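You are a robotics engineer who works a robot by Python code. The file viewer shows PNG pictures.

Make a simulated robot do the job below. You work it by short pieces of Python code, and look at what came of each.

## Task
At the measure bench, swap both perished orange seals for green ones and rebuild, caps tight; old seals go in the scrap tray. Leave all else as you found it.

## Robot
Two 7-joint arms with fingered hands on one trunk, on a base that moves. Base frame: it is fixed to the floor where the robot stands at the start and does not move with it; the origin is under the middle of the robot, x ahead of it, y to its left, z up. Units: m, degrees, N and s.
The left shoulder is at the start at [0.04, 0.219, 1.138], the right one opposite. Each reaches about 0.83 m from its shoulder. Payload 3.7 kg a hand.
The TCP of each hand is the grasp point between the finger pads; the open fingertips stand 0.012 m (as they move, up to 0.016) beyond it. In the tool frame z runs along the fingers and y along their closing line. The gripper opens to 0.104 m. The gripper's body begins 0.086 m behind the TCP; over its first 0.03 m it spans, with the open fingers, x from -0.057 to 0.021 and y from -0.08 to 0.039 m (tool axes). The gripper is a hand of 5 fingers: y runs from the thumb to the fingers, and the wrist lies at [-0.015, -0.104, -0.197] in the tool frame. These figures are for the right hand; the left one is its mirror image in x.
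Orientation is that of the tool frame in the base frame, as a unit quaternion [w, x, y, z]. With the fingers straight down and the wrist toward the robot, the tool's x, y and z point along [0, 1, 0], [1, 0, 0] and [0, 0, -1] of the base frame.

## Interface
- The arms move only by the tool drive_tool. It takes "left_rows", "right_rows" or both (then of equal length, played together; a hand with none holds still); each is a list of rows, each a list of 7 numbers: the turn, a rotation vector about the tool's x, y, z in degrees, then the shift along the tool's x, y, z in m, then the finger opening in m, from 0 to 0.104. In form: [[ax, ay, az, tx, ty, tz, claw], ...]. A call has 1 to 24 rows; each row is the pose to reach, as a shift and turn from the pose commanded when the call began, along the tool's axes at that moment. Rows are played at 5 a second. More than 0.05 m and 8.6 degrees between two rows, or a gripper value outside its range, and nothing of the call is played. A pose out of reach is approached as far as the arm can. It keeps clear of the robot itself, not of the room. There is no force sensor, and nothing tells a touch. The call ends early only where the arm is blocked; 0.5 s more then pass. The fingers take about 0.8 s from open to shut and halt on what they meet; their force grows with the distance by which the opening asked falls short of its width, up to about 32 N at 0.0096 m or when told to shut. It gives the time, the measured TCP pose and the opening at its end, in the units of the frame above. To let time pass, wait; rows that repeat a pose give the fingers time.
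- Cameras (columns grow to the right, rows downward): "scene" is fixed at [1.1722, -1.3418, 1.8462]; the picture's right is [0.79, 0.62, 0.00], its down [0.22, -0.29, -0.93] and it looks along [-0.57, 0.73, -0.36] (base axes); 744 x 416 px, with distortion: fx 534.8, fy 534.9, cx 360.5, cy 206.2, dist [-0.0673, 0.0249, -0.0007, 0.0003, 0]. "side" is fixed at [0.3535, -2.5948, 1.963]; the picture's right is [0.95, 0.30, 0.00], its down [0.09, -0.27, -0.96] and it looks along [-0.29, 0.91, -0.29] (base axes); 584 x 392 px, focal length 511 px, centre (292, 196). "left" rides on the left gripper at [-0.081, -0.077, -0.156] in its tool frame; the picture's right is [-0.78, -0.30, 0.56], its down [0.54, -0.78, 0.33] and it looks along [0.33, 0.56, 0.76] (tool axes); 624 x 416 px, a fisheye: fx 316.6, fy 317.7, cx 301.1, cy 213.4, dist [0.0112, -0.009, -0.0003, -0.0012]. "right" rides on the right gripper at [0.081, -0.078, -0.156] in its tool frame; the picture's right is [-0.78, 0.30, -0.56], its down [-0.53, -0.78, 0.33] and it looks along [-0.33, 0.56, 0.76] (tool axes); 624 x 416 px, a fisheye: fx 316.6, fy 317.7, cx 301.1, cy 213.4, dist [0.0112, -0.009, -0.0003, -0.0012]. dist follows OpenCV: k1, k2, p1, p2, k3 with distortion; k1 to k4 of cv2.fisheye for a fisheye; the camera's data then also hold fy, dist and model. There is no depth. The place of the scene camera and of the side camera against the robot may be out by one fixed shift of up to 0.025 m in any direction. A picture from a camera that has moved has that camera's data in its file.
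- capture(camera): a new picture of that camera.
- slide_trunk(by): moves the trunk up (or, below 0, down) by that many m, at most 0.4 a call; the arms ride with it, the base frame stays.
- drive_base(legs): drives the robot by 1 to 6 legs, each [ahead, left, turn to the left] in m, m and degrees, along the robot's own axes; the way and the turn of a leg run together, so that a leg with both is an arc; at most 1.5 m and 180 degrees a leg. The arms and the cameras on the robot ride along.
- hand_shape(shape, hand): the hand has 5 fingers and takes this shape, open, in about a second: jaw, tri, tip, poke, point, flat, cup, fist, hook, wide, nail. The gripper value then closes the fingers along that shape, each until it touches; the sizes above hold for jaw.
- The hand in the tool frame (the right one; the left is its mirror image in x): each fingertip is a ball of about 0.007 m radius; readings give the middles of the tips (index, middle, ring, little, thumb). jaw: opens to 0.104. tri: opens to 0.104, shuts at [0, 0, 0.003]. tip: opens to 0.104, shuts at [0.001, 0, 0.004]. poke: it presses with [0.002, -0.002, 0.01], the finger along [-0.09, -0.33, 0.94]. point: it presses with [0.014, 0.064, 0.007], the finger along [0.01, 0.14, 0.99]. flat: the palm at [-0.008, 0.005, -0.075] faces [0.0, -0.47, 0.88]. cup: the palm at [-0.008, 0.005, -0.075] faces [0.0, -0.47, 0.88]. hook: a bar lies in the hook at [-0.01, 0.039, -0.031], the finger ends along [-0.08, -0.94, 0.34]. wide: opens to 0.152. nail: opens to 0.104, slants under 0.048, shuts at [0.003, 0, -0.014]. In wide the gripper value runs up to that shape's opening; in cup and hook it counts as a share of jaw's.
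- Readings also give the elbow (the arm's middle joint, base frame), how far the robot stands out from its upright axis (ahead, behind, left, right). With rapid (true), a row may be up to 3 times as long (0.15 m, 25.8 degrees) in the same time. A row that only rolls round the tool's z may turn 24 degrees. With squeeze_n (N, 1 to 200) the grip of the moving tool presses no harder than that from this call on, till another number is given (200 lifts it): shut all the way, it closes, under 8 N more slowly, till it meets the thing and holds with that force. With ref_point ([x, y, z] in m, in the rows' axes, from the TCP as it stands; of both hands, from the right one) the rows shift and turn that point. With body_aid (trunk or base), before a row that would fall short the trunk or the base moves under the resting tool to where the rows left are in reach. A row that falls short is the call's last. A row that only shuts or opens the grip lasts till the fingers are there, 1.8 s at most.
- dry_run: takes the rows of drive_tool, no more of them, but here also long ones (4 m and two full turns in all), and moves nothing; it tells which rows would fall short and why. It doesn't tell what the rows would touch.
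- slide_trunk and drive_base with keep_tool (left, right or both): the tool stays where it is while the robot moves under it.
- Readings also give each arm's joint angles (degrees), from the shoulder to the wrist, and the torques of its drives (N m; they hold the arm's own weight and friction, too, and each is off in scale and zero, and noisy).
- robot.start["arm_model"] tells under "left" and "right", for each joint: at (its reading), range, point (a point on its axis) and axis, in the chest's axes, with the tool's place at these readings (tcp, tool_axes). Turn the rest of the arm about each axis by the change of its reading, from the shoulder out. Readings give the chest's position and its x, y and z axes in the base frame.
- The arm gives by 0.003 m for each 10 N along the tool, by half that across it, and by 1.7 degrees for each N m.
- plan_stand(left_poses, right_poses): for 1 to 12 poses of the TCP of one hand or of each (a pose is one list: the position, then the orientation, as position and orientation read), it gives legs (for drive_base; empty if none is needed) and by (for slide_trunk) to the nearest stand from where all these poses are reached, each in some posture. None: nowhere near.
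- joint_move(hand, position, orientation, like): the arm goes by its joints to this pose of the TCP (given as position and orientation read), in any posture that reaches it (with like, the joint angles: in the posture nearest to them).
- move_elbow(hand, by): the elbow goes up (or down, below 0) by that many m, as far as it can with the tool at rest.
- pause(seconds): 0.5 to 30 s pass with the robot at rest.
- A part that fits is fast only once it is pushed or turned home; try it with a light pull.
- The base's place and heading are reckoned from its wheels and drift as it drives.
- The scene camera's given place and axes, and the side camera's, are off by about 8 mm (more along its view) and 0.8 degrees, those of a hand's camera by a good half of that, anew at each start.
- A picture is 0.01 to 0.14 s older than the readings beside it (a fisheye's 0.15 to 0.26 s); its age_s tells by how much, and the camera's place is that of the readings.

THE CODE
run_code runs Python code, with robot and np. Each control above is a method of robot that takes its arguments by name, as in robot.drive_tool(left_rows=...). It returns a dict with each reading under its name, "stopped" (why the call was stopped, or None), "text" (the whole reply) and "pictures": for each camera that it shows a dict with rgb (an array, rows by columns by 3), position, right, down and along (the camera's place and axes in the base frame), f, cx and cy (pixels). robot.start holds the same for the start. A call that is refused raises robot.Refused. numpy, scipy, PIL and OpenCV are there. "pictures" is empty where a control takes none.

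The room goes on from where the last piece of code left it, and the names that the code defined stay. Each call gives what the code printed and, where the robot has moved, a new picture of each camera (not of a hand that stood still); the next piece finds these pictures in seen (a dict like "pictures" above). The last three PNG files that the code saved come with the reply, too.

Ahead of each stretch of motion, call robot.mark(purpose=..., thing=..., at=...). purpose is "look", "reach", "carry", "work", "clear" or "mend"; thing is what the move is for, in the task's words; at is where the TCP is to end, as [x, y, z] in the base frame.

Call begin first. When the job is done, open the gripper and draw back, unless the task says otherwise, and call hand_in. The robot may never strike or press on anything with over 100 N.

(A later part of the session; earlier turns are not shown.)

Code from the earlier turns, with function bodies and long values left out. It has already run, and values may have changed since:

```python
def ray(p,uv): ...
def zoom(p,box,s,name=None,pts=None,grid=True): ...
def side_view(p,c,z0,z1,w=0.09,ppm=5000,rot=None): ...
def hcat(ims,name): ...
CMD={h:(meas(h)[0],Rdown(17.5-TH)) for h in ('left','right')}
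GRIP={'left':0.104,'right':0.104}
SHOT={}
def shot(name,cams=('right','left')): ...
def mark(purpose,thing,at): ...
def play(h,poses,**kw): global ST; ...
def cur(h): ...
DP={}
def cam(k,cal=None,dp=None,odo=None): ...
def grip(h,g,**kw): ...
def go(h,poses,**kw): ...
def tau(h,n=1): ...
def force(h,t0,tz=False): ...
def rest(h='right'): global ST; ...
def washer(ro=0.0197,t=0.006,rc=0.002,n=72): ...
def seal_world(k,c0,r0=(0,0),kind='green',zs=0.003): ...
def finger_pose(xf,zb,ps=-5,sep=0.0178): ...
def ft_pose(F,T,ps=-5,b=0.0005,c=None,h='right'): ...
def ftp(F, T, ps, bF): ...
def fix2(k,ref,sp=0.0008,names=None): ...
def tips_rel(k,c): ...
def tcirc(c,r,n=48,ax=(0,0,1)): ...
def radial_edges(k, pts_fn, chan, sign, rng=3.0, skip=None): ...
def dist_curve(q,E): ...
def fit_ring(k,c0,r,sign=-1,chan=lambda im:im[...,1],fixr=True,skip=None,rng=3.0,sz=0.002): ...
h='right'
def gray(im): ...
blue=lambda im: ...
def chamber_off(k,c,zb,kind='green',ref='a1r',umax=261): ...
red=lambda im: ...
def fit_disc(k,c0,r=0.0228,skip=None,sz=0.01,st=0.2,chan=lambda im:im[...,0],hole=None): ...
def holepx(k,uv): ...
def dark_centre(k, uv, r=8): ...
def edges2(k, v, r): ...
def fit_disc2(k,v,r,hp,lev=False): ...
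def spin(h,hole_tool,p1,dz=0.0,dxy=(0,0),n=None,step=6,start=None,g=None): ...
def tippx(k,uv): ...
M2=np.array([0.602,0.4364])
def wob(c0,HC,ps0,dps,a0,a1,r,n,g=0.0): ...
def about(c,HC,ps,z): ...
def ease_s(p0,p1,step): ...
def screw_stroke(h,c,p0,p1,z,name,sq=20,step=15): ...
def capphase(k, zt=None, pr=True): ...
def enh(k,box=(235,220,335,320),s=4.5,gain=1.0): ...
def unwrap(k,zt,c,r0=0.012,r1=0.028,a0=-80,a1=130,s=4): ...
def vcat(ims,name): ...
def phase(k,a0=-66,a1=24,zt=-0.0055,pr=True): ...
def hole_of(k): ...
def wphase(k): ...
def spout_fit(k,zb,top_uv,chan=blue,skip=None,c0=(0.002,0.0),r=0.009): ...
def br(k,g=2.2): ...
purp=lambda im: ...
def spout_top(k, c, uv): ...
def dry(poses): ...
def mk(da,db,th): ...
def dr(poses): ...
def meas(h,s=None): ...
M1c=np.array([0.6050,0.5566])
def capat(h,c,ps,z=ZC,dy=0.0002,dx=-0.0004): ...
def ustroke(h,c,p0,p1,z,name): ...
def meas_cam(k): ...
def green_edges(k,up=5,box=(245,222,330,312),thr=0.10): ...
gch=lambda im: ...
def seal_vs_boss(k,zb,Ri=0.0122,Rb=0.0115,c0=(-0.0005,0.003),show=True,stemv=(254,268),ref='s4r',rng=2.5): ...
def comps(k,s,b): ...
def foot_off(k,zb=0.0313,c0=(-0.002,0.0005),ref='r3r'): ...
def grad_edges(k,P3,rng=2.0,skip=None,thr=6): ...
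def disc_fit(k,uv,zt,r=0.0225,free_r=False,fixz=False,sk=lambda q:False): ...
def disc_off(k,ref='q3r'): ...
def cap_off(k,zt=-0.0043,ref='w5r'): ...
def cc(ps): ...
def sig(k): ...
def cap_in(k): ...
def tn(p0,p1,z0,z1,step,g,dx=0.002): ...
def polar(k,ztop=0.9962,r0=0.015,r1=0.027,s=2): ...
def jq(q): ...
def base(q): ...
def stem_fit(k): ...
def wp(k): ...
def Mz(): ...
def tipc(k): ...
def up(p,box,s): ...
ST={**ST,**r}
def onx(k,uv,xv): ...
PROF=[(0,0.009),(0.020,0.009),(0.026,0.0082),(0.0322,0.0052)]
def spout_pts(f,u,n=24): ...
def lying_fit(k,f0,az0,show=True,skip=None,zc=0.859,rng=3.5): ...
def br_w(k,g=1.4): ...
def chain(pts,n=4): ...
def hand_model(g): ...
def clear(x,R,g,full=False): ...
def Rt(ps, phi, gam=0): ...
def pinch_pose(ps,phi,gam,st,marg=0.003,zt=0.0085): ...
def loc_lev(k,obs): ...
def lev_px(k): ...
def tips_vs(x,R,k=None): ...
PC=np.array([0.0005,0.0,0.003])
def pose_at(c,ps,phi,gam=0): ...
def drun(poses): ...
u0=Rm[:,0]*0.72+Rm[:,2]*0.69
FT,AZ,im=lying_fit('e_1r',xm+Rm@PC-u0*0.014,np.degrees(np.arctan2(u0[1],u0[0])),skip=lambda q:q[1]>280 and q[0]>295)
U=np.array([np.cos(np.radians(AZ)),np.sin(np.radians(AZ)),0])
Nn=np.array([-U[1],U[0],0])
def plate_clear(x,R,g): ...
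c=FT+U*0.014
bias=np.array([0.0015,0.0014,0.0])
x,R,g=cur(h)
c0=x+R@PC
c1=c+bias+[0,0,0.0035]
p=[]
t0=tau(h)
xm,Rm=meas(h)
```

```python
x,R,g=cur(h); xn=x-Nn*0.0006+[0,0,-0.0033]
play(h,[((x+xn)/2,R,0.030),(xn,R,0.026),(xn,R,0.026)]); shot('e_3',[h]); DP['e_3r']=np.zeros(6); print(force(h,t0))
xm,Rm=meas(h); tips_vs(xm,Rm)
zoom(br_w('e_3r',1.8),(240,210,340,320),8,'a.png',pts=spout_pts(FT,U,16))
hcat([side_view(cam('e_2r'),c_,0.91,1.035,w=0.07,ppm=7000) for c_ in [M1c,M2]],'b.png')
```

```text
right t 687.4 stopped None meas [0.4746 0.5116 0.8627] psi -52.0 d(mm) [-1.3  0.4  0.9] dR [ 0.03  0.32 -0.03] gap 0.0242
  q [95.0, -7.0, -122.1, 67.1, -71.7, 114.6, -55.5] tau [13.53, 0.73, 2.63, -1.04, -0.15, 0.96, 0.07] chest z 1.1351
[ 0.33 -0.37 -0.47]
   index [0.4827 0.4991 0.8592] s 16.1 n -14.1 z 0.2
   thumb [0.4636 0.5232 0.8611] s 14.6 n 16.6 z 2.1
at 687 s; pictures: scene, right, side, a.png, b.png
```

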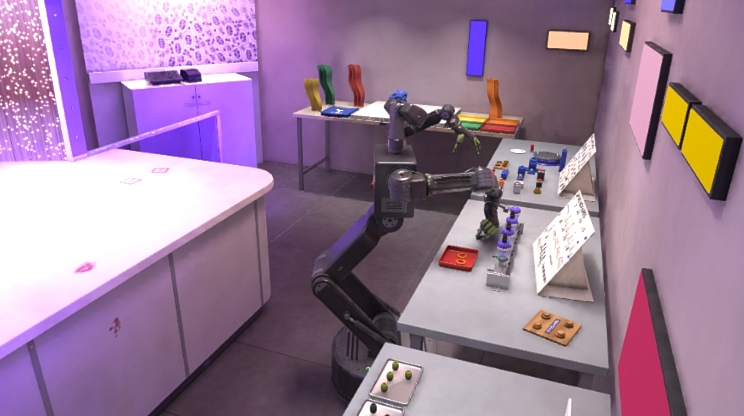

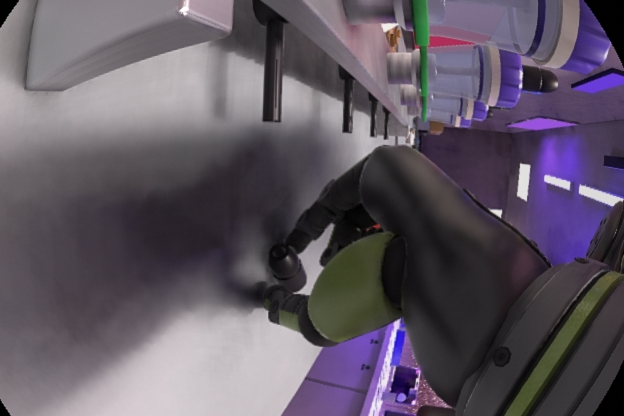

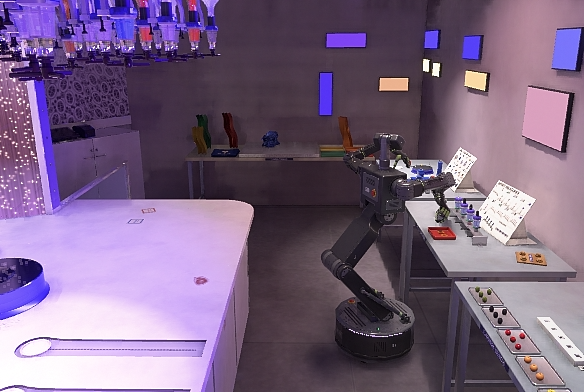

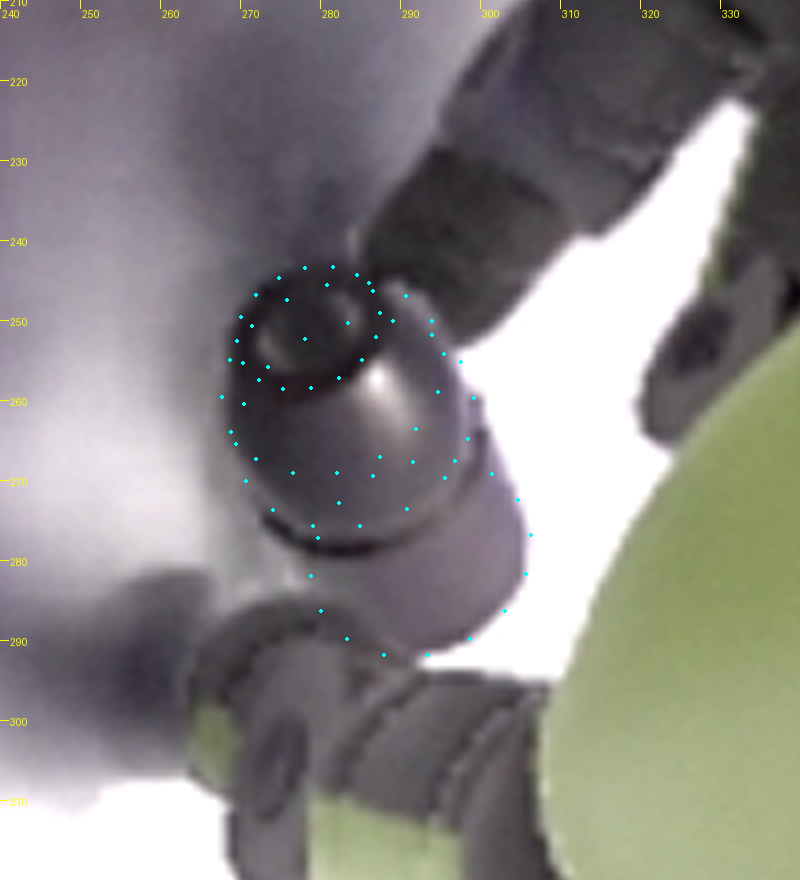

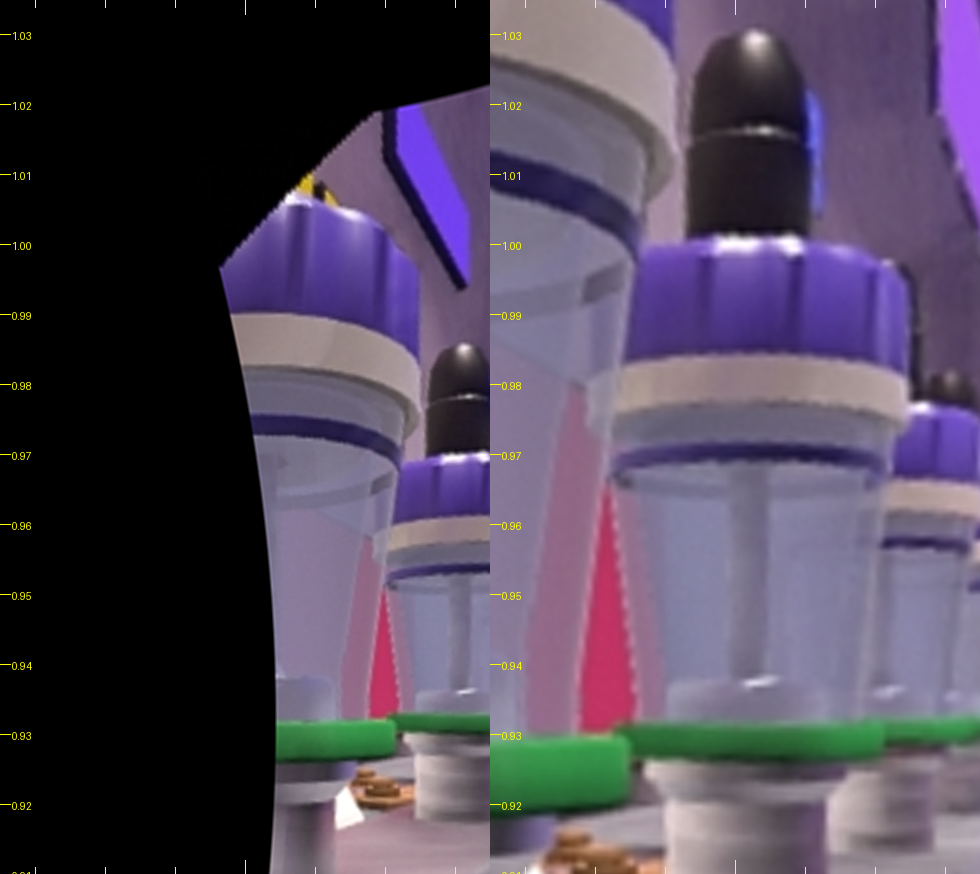

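```python
import inspect
shot('q0',[h,'scene','side']) if False else None
shot('q0',[h])
from PIL import Image
Image.fromarray(SHOT['q0r']['rgb']).resize((1248,832),Image.LANCZOS).save('q0.png')
r=robot.capture(camera='scene'); Image.fromarray(r['pictures']['scene']['rgb']).resize((1488,832),Image.LANCZOS).save('q0s.png')
print(meas(h)[0],CMD[h][0],GRIP[h]); print(ST['right_fingertips'])
```

```text
[0.4746 0.5116 0.8627] [0.4759 0.5112 0.8618] 0.026
[[0.0012, 0.0149, 0.0035], [-0.0091, -0.0035, -0.0505], [-0.0245, -0.0065, -0.0588], [-0.0355, -0.0079, -0.0651], [-0.0001, -0.0159, 0.0022]]
at 687 s; pictures: q0.png, q0s.png
```

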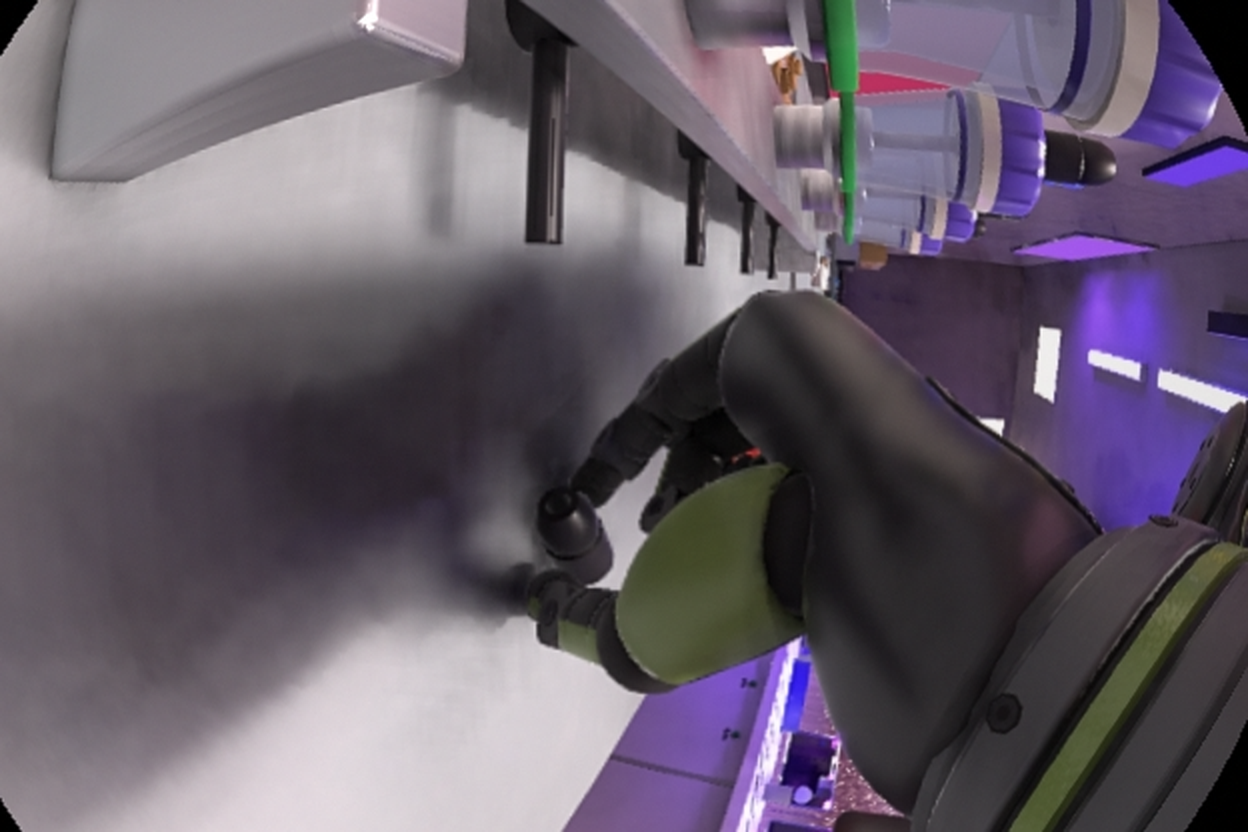

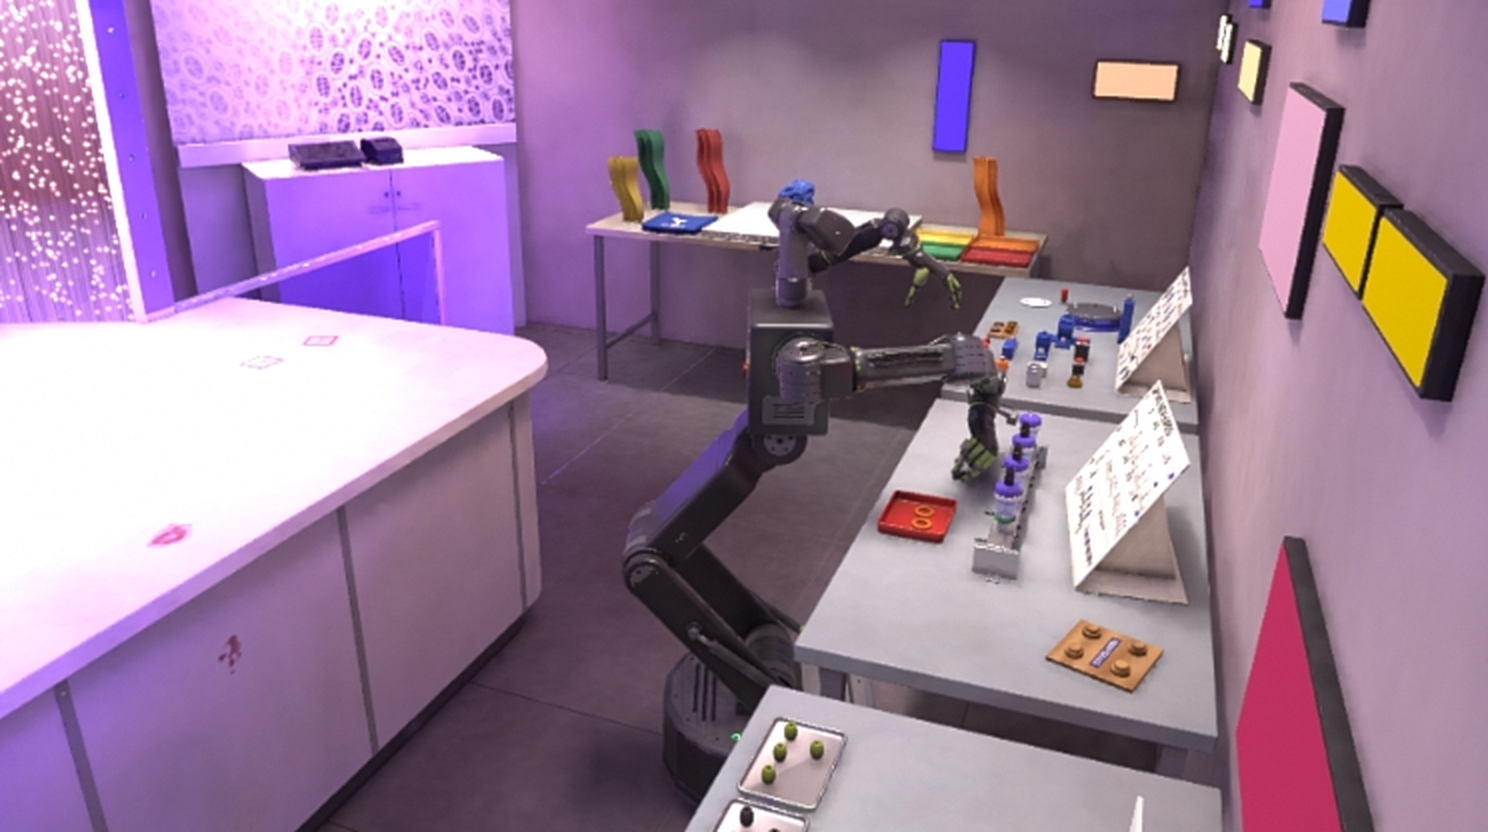

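```python
x,R=meas(h); tips_vs(x,R)
print(clear(x,R,0.026,True))
c0=x+R@PC; print('pinch centre',c0, 'spout dir in tool',R.T@U)
# path for turning upright
for ps,ph,z in [(-52,-40,0.8605),(-52,-20,0.872),(-52,0,0.876),(-52,25,0.876),(-52,48,0.872),(-52,48,0.865),(-55,48,0.865)]:
    xx,RR=pose_at([c0[0],c0[1],z],ps,ph); print(ps,ph,z,clear(xx,RR,0.017,True),(RR@R.T@U).round(3))
```

```text
index [0.4827 0.4991 0.8592] s 16.1 n -14.1 z 0.2
   thumb [0.4636 0.5232 0.8611] s 14.6 n 16.6 z 2.1
{'bench': np.float64(2.1), 'rail': np.float64(17.3), 'lever1': np.float64(39.4), 'M1': np.float64(35.7), 'bench_body': np.float64(11.7)}
pinch centre [0.4733 0.5107 0.8601] spout dir in tool [ 0.7626  0.0428 -0.6455]
-52 -40 0.8605 {'bench': np.float64(2.6), 'rail': np.float64(18.2), 'lever1': np.float64(40.2), 'M1': np.float64(36.2), 'bench_body': np.float64(12.2)} [0.814 0.581 0.004]
-52 -20 0.872 {'bench': np.float64(13.8), 'bench_body': np.float64(26.5)} [0.765 0.543 0.346]
-52 0 0.876 {'bench': np.float64(17.7), 'bench_body': np.float64(31.1)} [0.627 0.436 0.645]
-52 25 0.876 {'bench': np.float64(17.7), 'bench_body': np.float64(29.6)} [0.356 0.224 0.907]
-52 48 0.872 {'bench': np.float64(14.0), 'bench_body': np.float64(15.2)} [ 0.05  -0.015  0.999]
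-52 48 0.865 {'bench': np.float64(7.0), 'bench_body': np.float64(8.2)} [ 0.05  -0.015  0.999]
-55 48 0.865 {'bench': np.float64(7.0), 'bench_body': np.float64(8.2)} [ 0.05  -0.018  0.999]
at 687 s; pictures: none, as the robot has not moved
```

```python
x,R,g=cur(h)
mark('mend','spout',x)
t0=tau(h)
xl=x+np.array([0,0,-0.0007])+0.0006*Nn
play(h,[(xl,R,0.022),(xl,R,0.0)],squeeze_n=8)
print(ST['right_fingertips'][0],ST['right_fingertips'][4],force(h,t0))
tips_vs(*meas(h))
shot('q1',[h]); DP['q1r']=np.zeros(6)
hcat([zoom(br_w('q0r'),(240,215,340,335),7),zoom(br_w('q1r'),(240,215,340,335),7)],'q1.png')
```

```text
right t 688.6 stopped None meas [0.4755 0.5118 0.8624] psi -52.1 d(mm) [-0.1  0.1  1.3] dR [-0.1   0.19 -0.07] gap 0.0081
  q [95.0, -7.2, -122.1, 66.7, -71.8, 114.8, -55.7] tau [12.11, 0.35, 2.38, -0.95, 0.05, 0.44, 0.1] chest z 1.1351
[0.0002, 0.0137, 0.0044] [0.0001, -0.0153, 0.0043] [ 0.72 -0.22  3.27]
   index [0.4818 0.4993 0.8589] s 15.5 n -13.4 z -0.1
   thumb [0.4639 0.5222 0.8591] s 14.2 n 15.6 z 0.1
at 689 s; pictures: scene, right, side, q1.png
```

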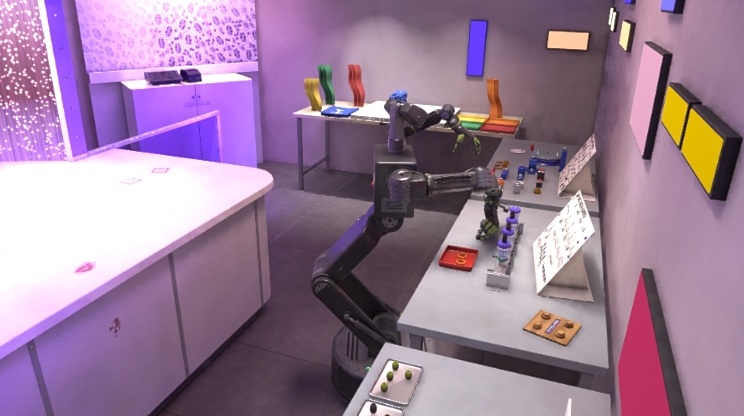

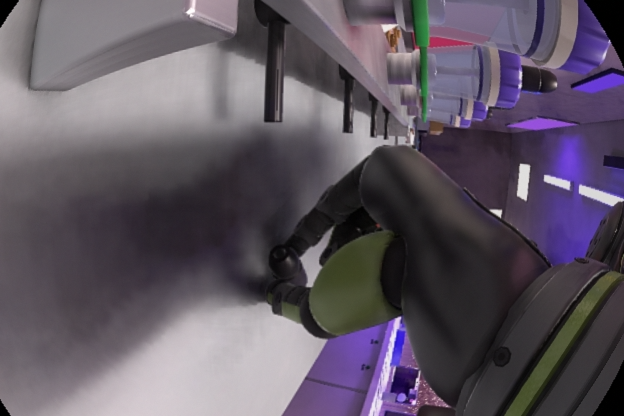

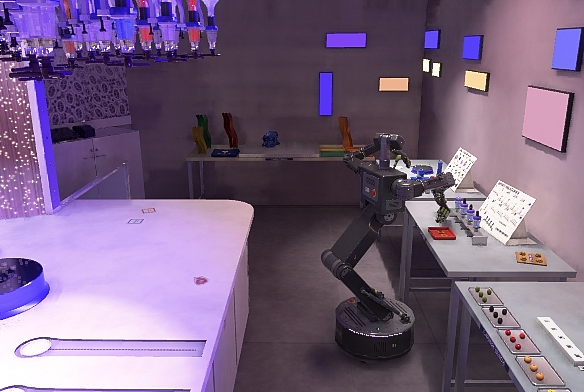

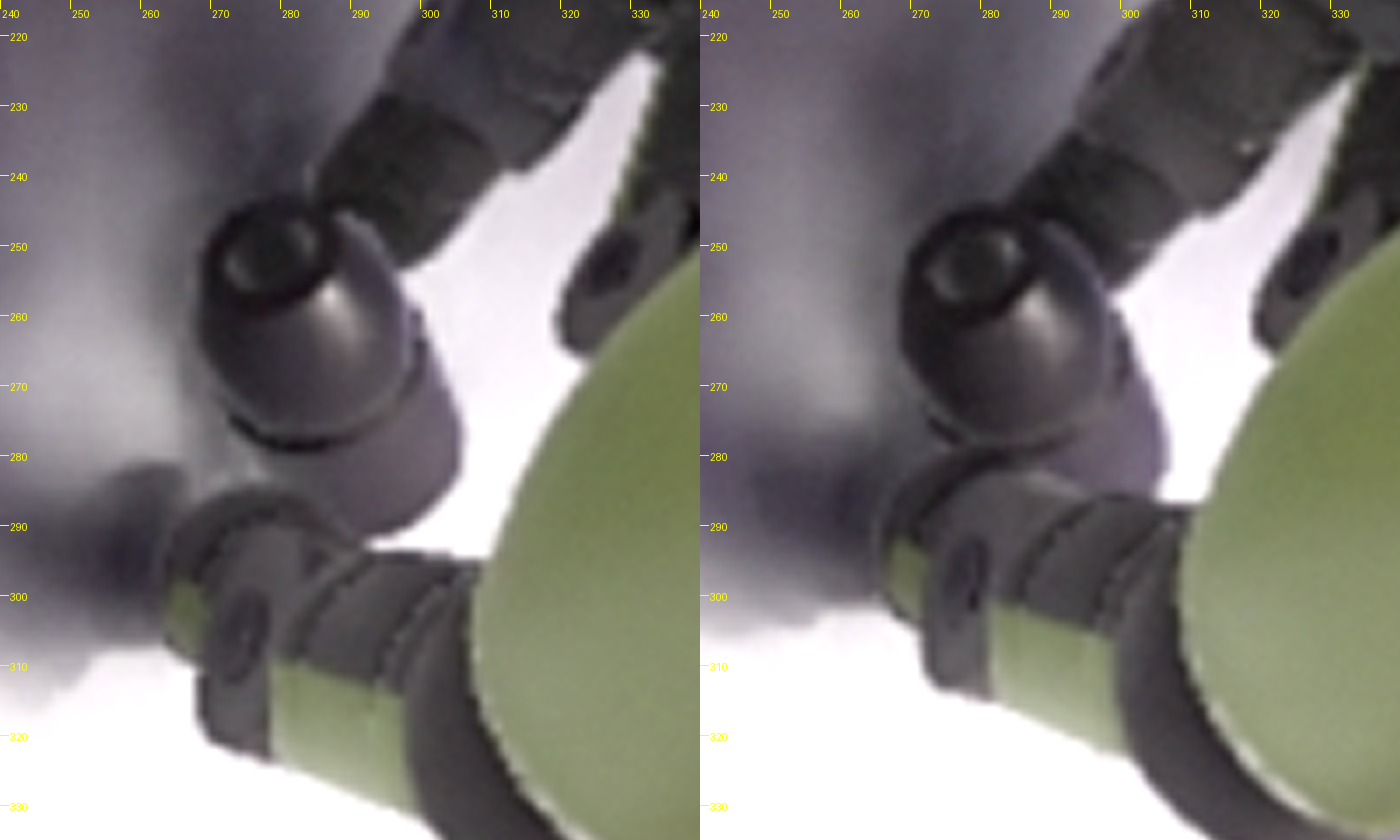

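```python
x,R,g=cur(h); c0=x+R@PC
P=[pose_at(c0+[0,0,dz],-52,ph)+(0.0,) for dz,ph in [(0.002,-40),(0.006,-39),(0.011,-35),(0.015,-28),(0.018,-20),(0.020,-12),(0.021,-5),(0.021,0)]]
print(drun(P))
mark('mend','spout',P[-1][0])
play(h,P)
print(ST['right_fingertips'][0],ST['right_fingertips'][4])
shot('q2',[h]); DP['q2r']=np.zeros(6)
hcat([zoom(br_w('q1r'),(240,215,340,335),7),zoom(br_w('q2r'),(240,215,340,335),7)],'q1.png')
```

```text
ok
right t 690.6 stopped None meas [0.4721 0.5088 0.8833] psi -52.0 d(mm) [-1.8 -1.6  0.8] dR [-0.13  0.09 -0.01] gap 0.0142
  q [106.6, 4.9, -117.8, 106.7, -88.6, 96.8, -12.6] tau [11.57, 1.94, 3.03, -0.99, -0.3, 0.77, 0.01] chest z 1.1382
[0.001, 0.0142, 0.0038] [-0.0004, -0.0148, 0.0029]
at 691 s; pictures: scene, right, side, q1.png
```

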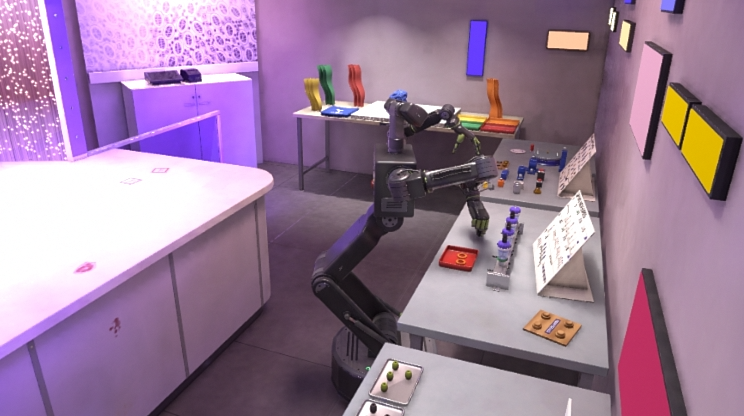

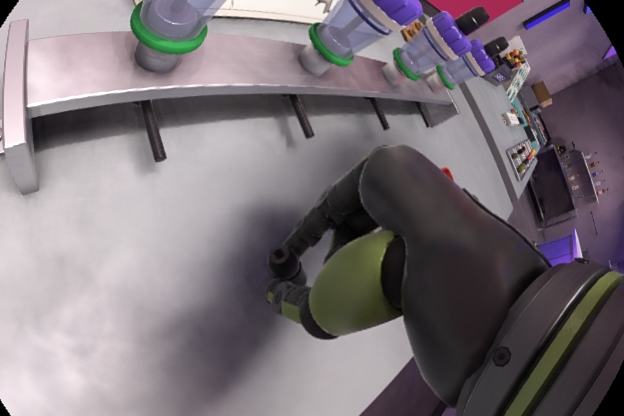

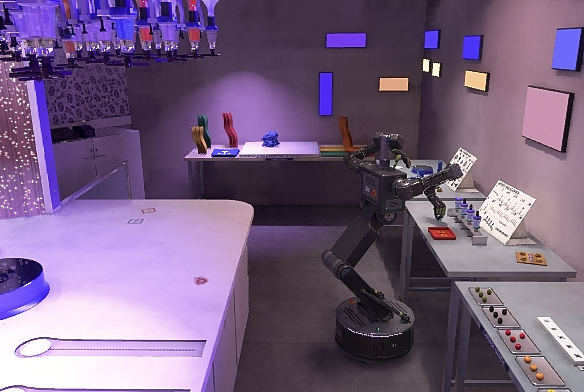

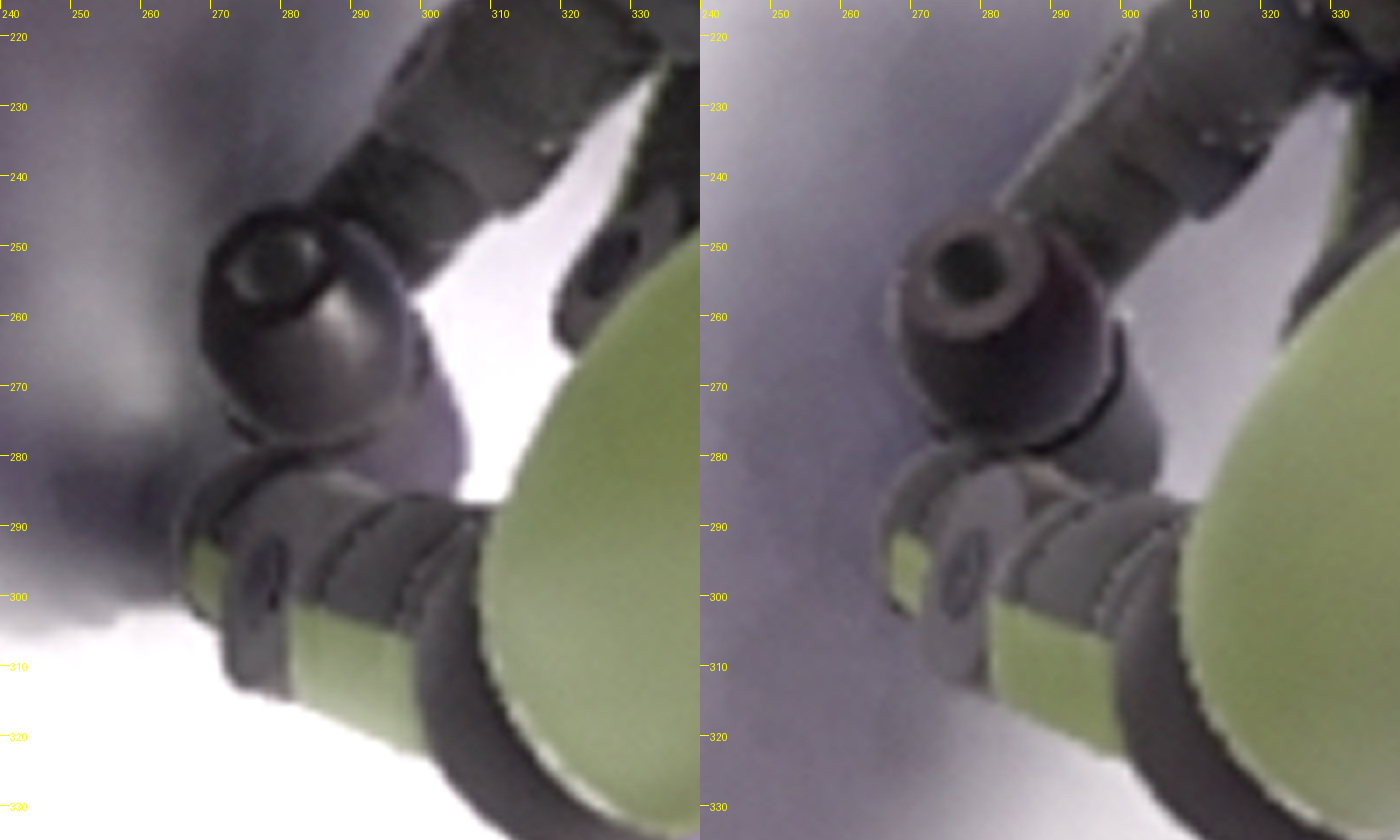

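```python
print(PROF)
k='q2r'; p=cam(k); xt,Rt_=p['tool']
q,sz=dark_centre(k,(278.5,253.2),r=7.5); print(q,sz)
T=np.array(ST['right_fingertips'])[[0,4]]; pc=T.mean(0); print('pc',pc)
# top on the ray, at distance d from pinch centre
o=Rt_.T@(p['position']-xt); d=Rt_.T@ray(p,q)
for L in (0.0160,0.0172,0.0185):
    b=d@(o-pc); cc=(o-pc)@(o-pc)-L*L; s=-b-np.sqrt(b*b-cc); top=o+s*d; u=(top-pc)/L
    print(L,top.round(4),u.round(3),'phi upright %.1f'%np.degrees(np.arctan2(u[0],-u[2])))
    ims=[]
L=0.0172; b=d@(o-pc); cc=(o-pc)@(o-pc)-L*L; s=-b-np.sqrt(b*b-cc); top=o+s*d; u=(top-pc)/L
f=top-u*0.0322
pp=dict(p); pp['rgb']=br_w(k)['rgb']
zoom(pp,(255,230,320,300),14,'q2.png',pts=xt+spout_pts(f,u,32)@Rt_.T)
```

```text
[(0, 0.009), (0.02, 0.009), (0.026, 0.0082), (0.0322, 0.0052)]
[278.5344 253.5352] (10.2, 10.4)
pc [ 0.0003 -0.0003  0.0033]
0.016 [ 0.0131  0.0006 -0.0062] [ 0.803  0.055 -0.594] phi upright 53.5
0.0172 [ 0.0137 -0.0001 -0.0075] [ 0.778  0.012 -0.628] phi upright 51.1
0.0185 [ 0.0142 -0.0008 -0.0088] [ 0.753 -0.026 -0.657] phi upright 48.9
at 691 s; pictures: q2.png
```

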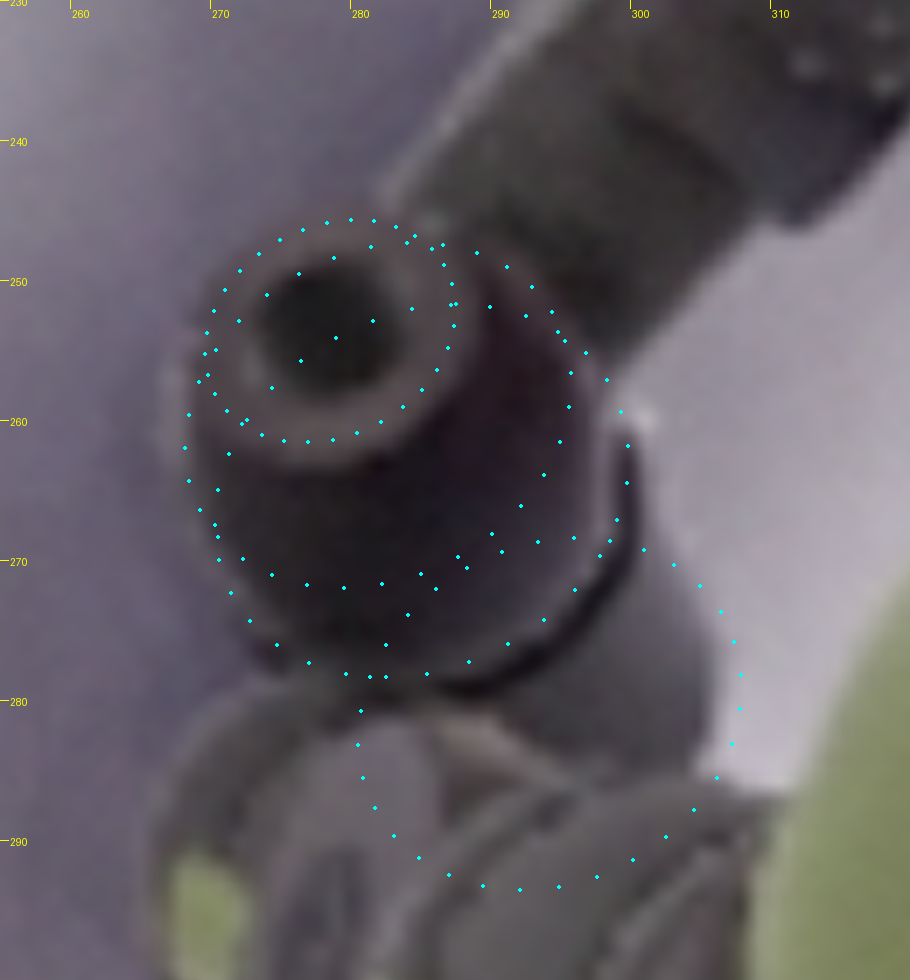

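```python
x,R,g=cur(h); c0=x+R@PC; print(c0)
P=[pose_at([c0[0],c0[1],z],-52,ph)+(0.0,) for z,ph in [(0.8800,4),(0.8795,11),(0.8785,19),(0.877,27),(0.875,35),(0.873,42),(0.871,47),(0.8695,49),(0.8685,49)]]
print(drun(P)); print([round(clear(x_,R_,0.017)*1000,1) for x_,R_,_ in P])
if drun(P)=='ok':
    mark('mend','spout',P[-1][0]); play(h,P); rest()
    t0=tau(h)
    x,R=meas(h); print('pinch',x+R@PC,ST['right_fingertips'][0],ST['right_fingertips'][4])
    shot('q3',[h]); DP['q3r']=np.zeros(6)
    hcat([zoom(br_w('q2r'),(240,215,340,335),7),zoom(br_w('q3r'),(240,215,340,335),7)],'q1.png')
```

```text
[0.4743 0.5108 0.8795]
ok
[np.float64(35.1), np.float64(34.3), np.float64(32.7), np.float64(30.4), np.float64(27.4), np.float64(22.7), np.float64(15.3), np.float64(11.6), np.float64(10.6)]
right t 692.8 stopped None meas [0.4717 0.5087 0.8708] psi -52.2 d(mm) [-0.5 -0.5  0.7] dR [-0.15  0.11 -0.23] gap 0.0133
  q [97.8, -1.1, -130.6, 128.9, -129.9, 109.7, 45.2] tau [9.84, 0.76, 2.24, 0.49, -0.45, 0.96, -0.01] chest z 1.139
right t 693.3 stopped None meas [0.4719 0.5087 0.8707] psi -52.2 d(mm) [-0.4 -0.4  0.6] dR [-0.15  0.11 -0.23] gap 0.0133
  q [97.8, -1.0, -130.6, 128.8, -129.8, 109.6, 45.1] tau [10.22, 1.21, 2.31, 0.53, -0.4, 1.0, -0.03] chest z 1.139
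pinch [0.4739 0.5103 0.8691] [0.001, 0.0142, 0.0038] [0.0004, -0.0154, 0.0039]
at 693 s; pictures: scene, right, side, q1.png
```

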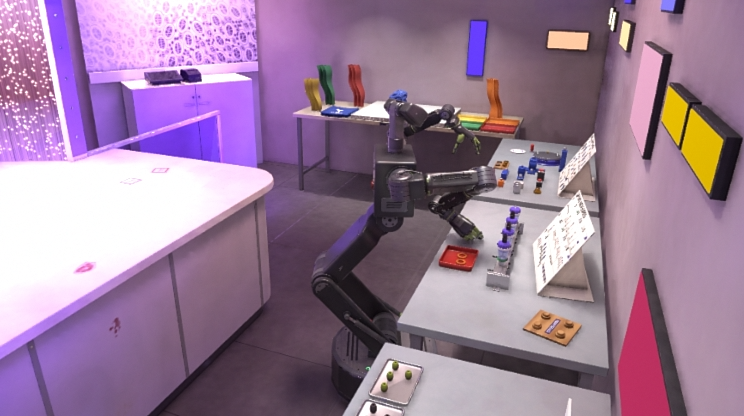

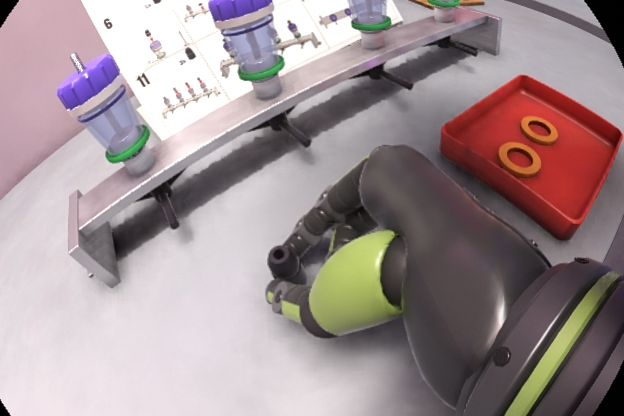

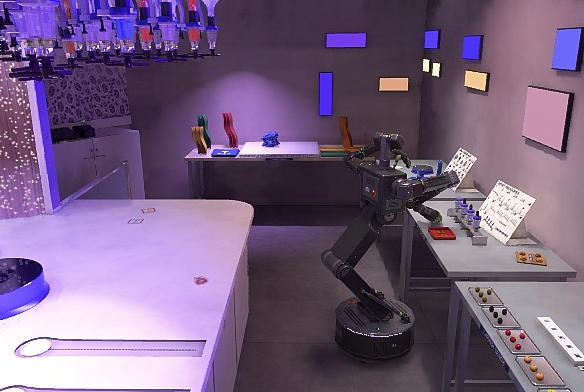

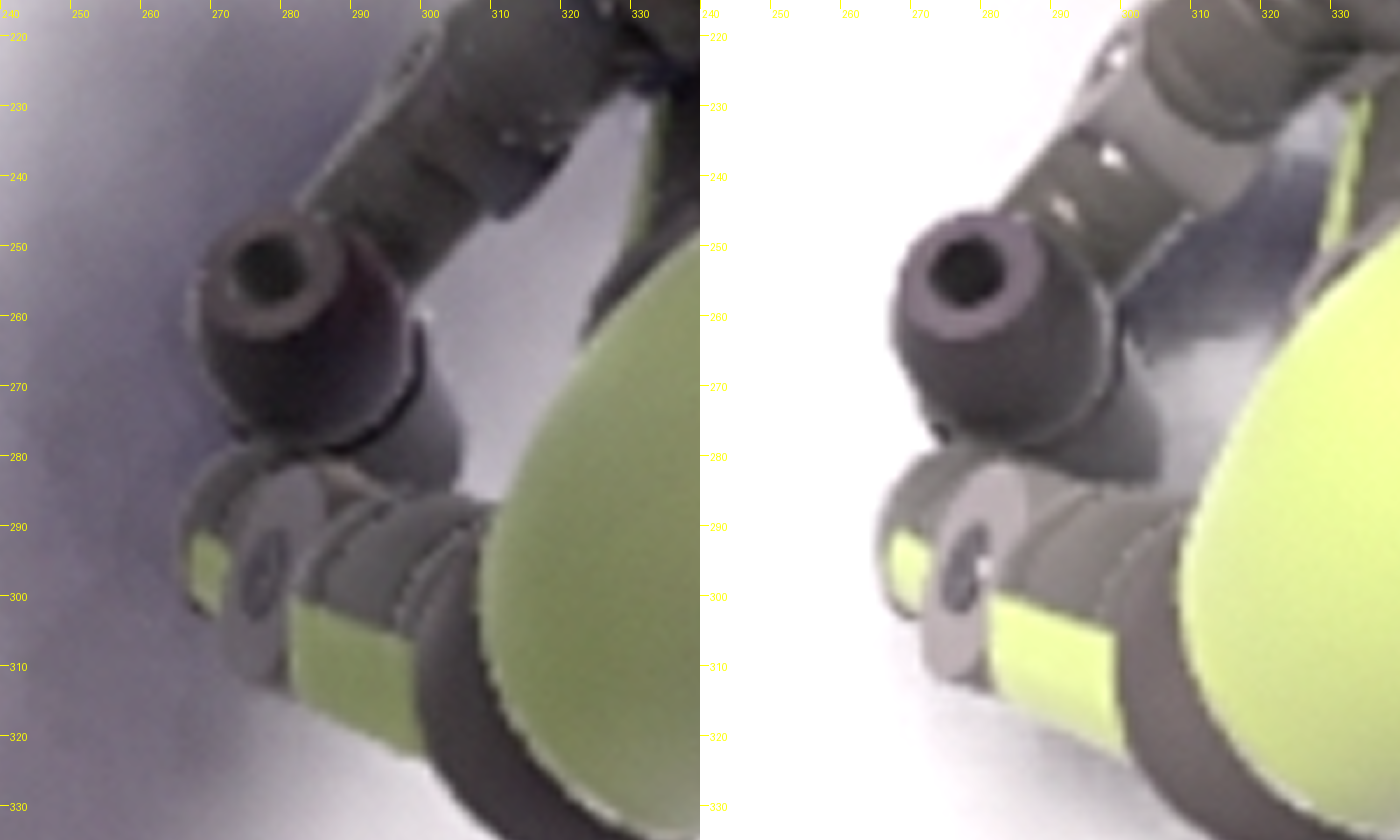

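```python
x,R,g=cur(h)
P=[(x+[0,0,-dz],R,0.0) for dz in (0.0015,0.003,0.004,0.0047)]
mark('mend','spout',P[-1][0]); play(h,P)
print(force(h,t0)); x,R=meas(h); print('pinch',x+R@PC,ST['right_fingertips'][0],ST['right_fingertips'][4])
shot('q4',[h]); DP['q4r']=np.zeros(6)
print(dark_centre('q3r',(278.2,253.5),r=7.5),dark_centre('q4r',(278.2,253.5),r=7.5))
hcat([zoom(br_w('q3r'),(240,215,340,335),7),zoom(br_w('q4r'),(240,215,340,335),7)],'q1.png')
```

```text
right t 694.4 stopped None meas [0.4721 0.506  0.8652] psi -52.2 d(mm) [-0.1 -3.2 -0.2] dR [-0.15  0.11 -0.23] gap 0.0145
  q [97.1, -1.2, -131.4, 128.4, -130.5, 109.5, 45.5] tau [9.73, 0.52, 2.15, 0.68, -0.3, 0.92, -0.01] chest z 1.139
[0.64 0.25 0.17]
pinch [0.4742 0.5076 0.8636] [0.001, 0.0142, 0.0038] [-0.0005, -0.0138, 0.0033]
(array([277.2903, 252.2867]), (11.5, 14.4)) (array([278.1347, 250.5841]), (11.0, 14.1))
at 694 s; pictures: scene, right, side, q1.png
```

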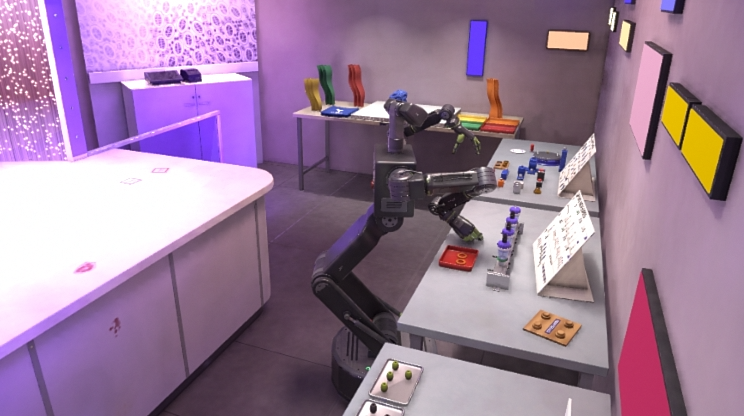

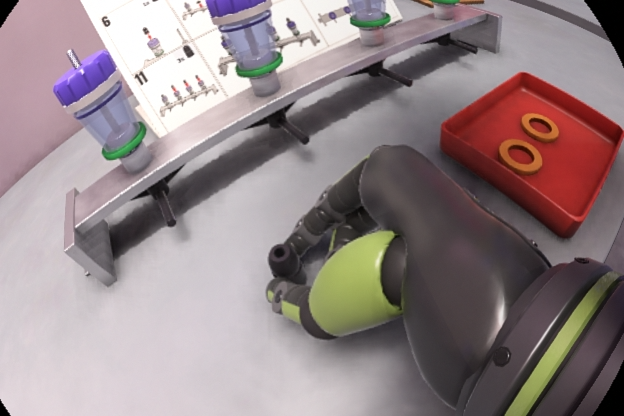

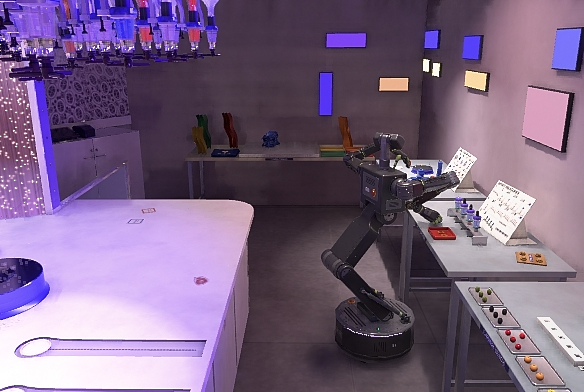

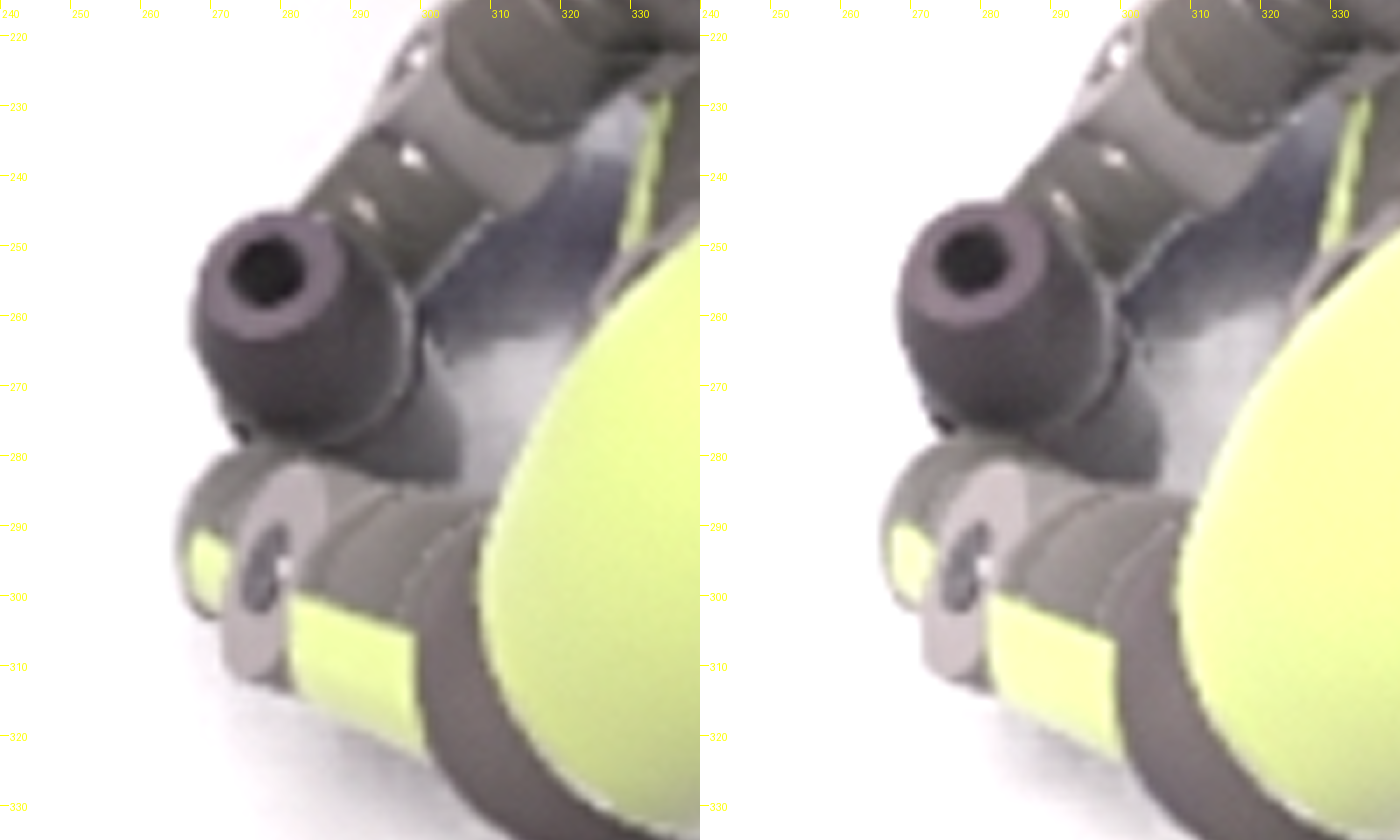

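```python
for k in ('q3r','q4r'):
    try:
        x_,R_=fix2(k,'x6r'); print('pinch true',x_+R_@PC,'meas',SHOT[k]['meas'][0]+SHOT[k]['meas'][1]@PC)
    except Exception as e: print(e)
```

```text
q3r 3 true [0.472  0.509  0.8698] true-cmd [-0.2 -0.1 -0.3]
pinch true [0.4741 0.5106 0.8682] meas [0.4739 0.5103 0.8691]
q4r 2 true [0.4729 0.5068 0.8652] true-cmd [ 0.6 -2.3 -0.2]
pinch true [0.4749 0.5084 0.8636] meas [0.4742 0.5076 0.8636]
at 694 s; pictures: none, as the robot has not moved
```

```python
x,R,g=cur(h)
mark('mend','spout',x)
play(h,[(x,R,0.018),(x,R,0.024),(x,R,0.032),(x,R,0.034)])
x,R=meas(h); print('pinch',x+R@PC,ST['right_fingertips'][0],ST['right_fingertips'][4])
shot('q5',[h]); DP['q5r']=np.zeros(6)
hcat([zoom(br_w('q4r'),(240,215,340,335),7),zoom(br_w('q5r'),(240,215,340,335),7)],'q1.png')
```

```text
right t 696.1 stopped None meas [0.4721 0.506  0.8651] psi -52.2 d(mm) [-0.1 -3.2 -0.3] dR [-0.15  0.11 -0.23] gap 0.0341
  q [97.1, -1.2, -131.4, 128.4, -130.5, 109.5, 45.5] tau [9.96, 1.14, 2.28, 0.61, -0.43, 0.99, -0.02] chest z 1.139
pinch [0.4742 0.5076 0.8635] [-0.0003, 0.0242, 0.0041] [-0.0001, -0.0258, 0.0028]
at 696 s; pictures: scene, right, side, q1.png
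```

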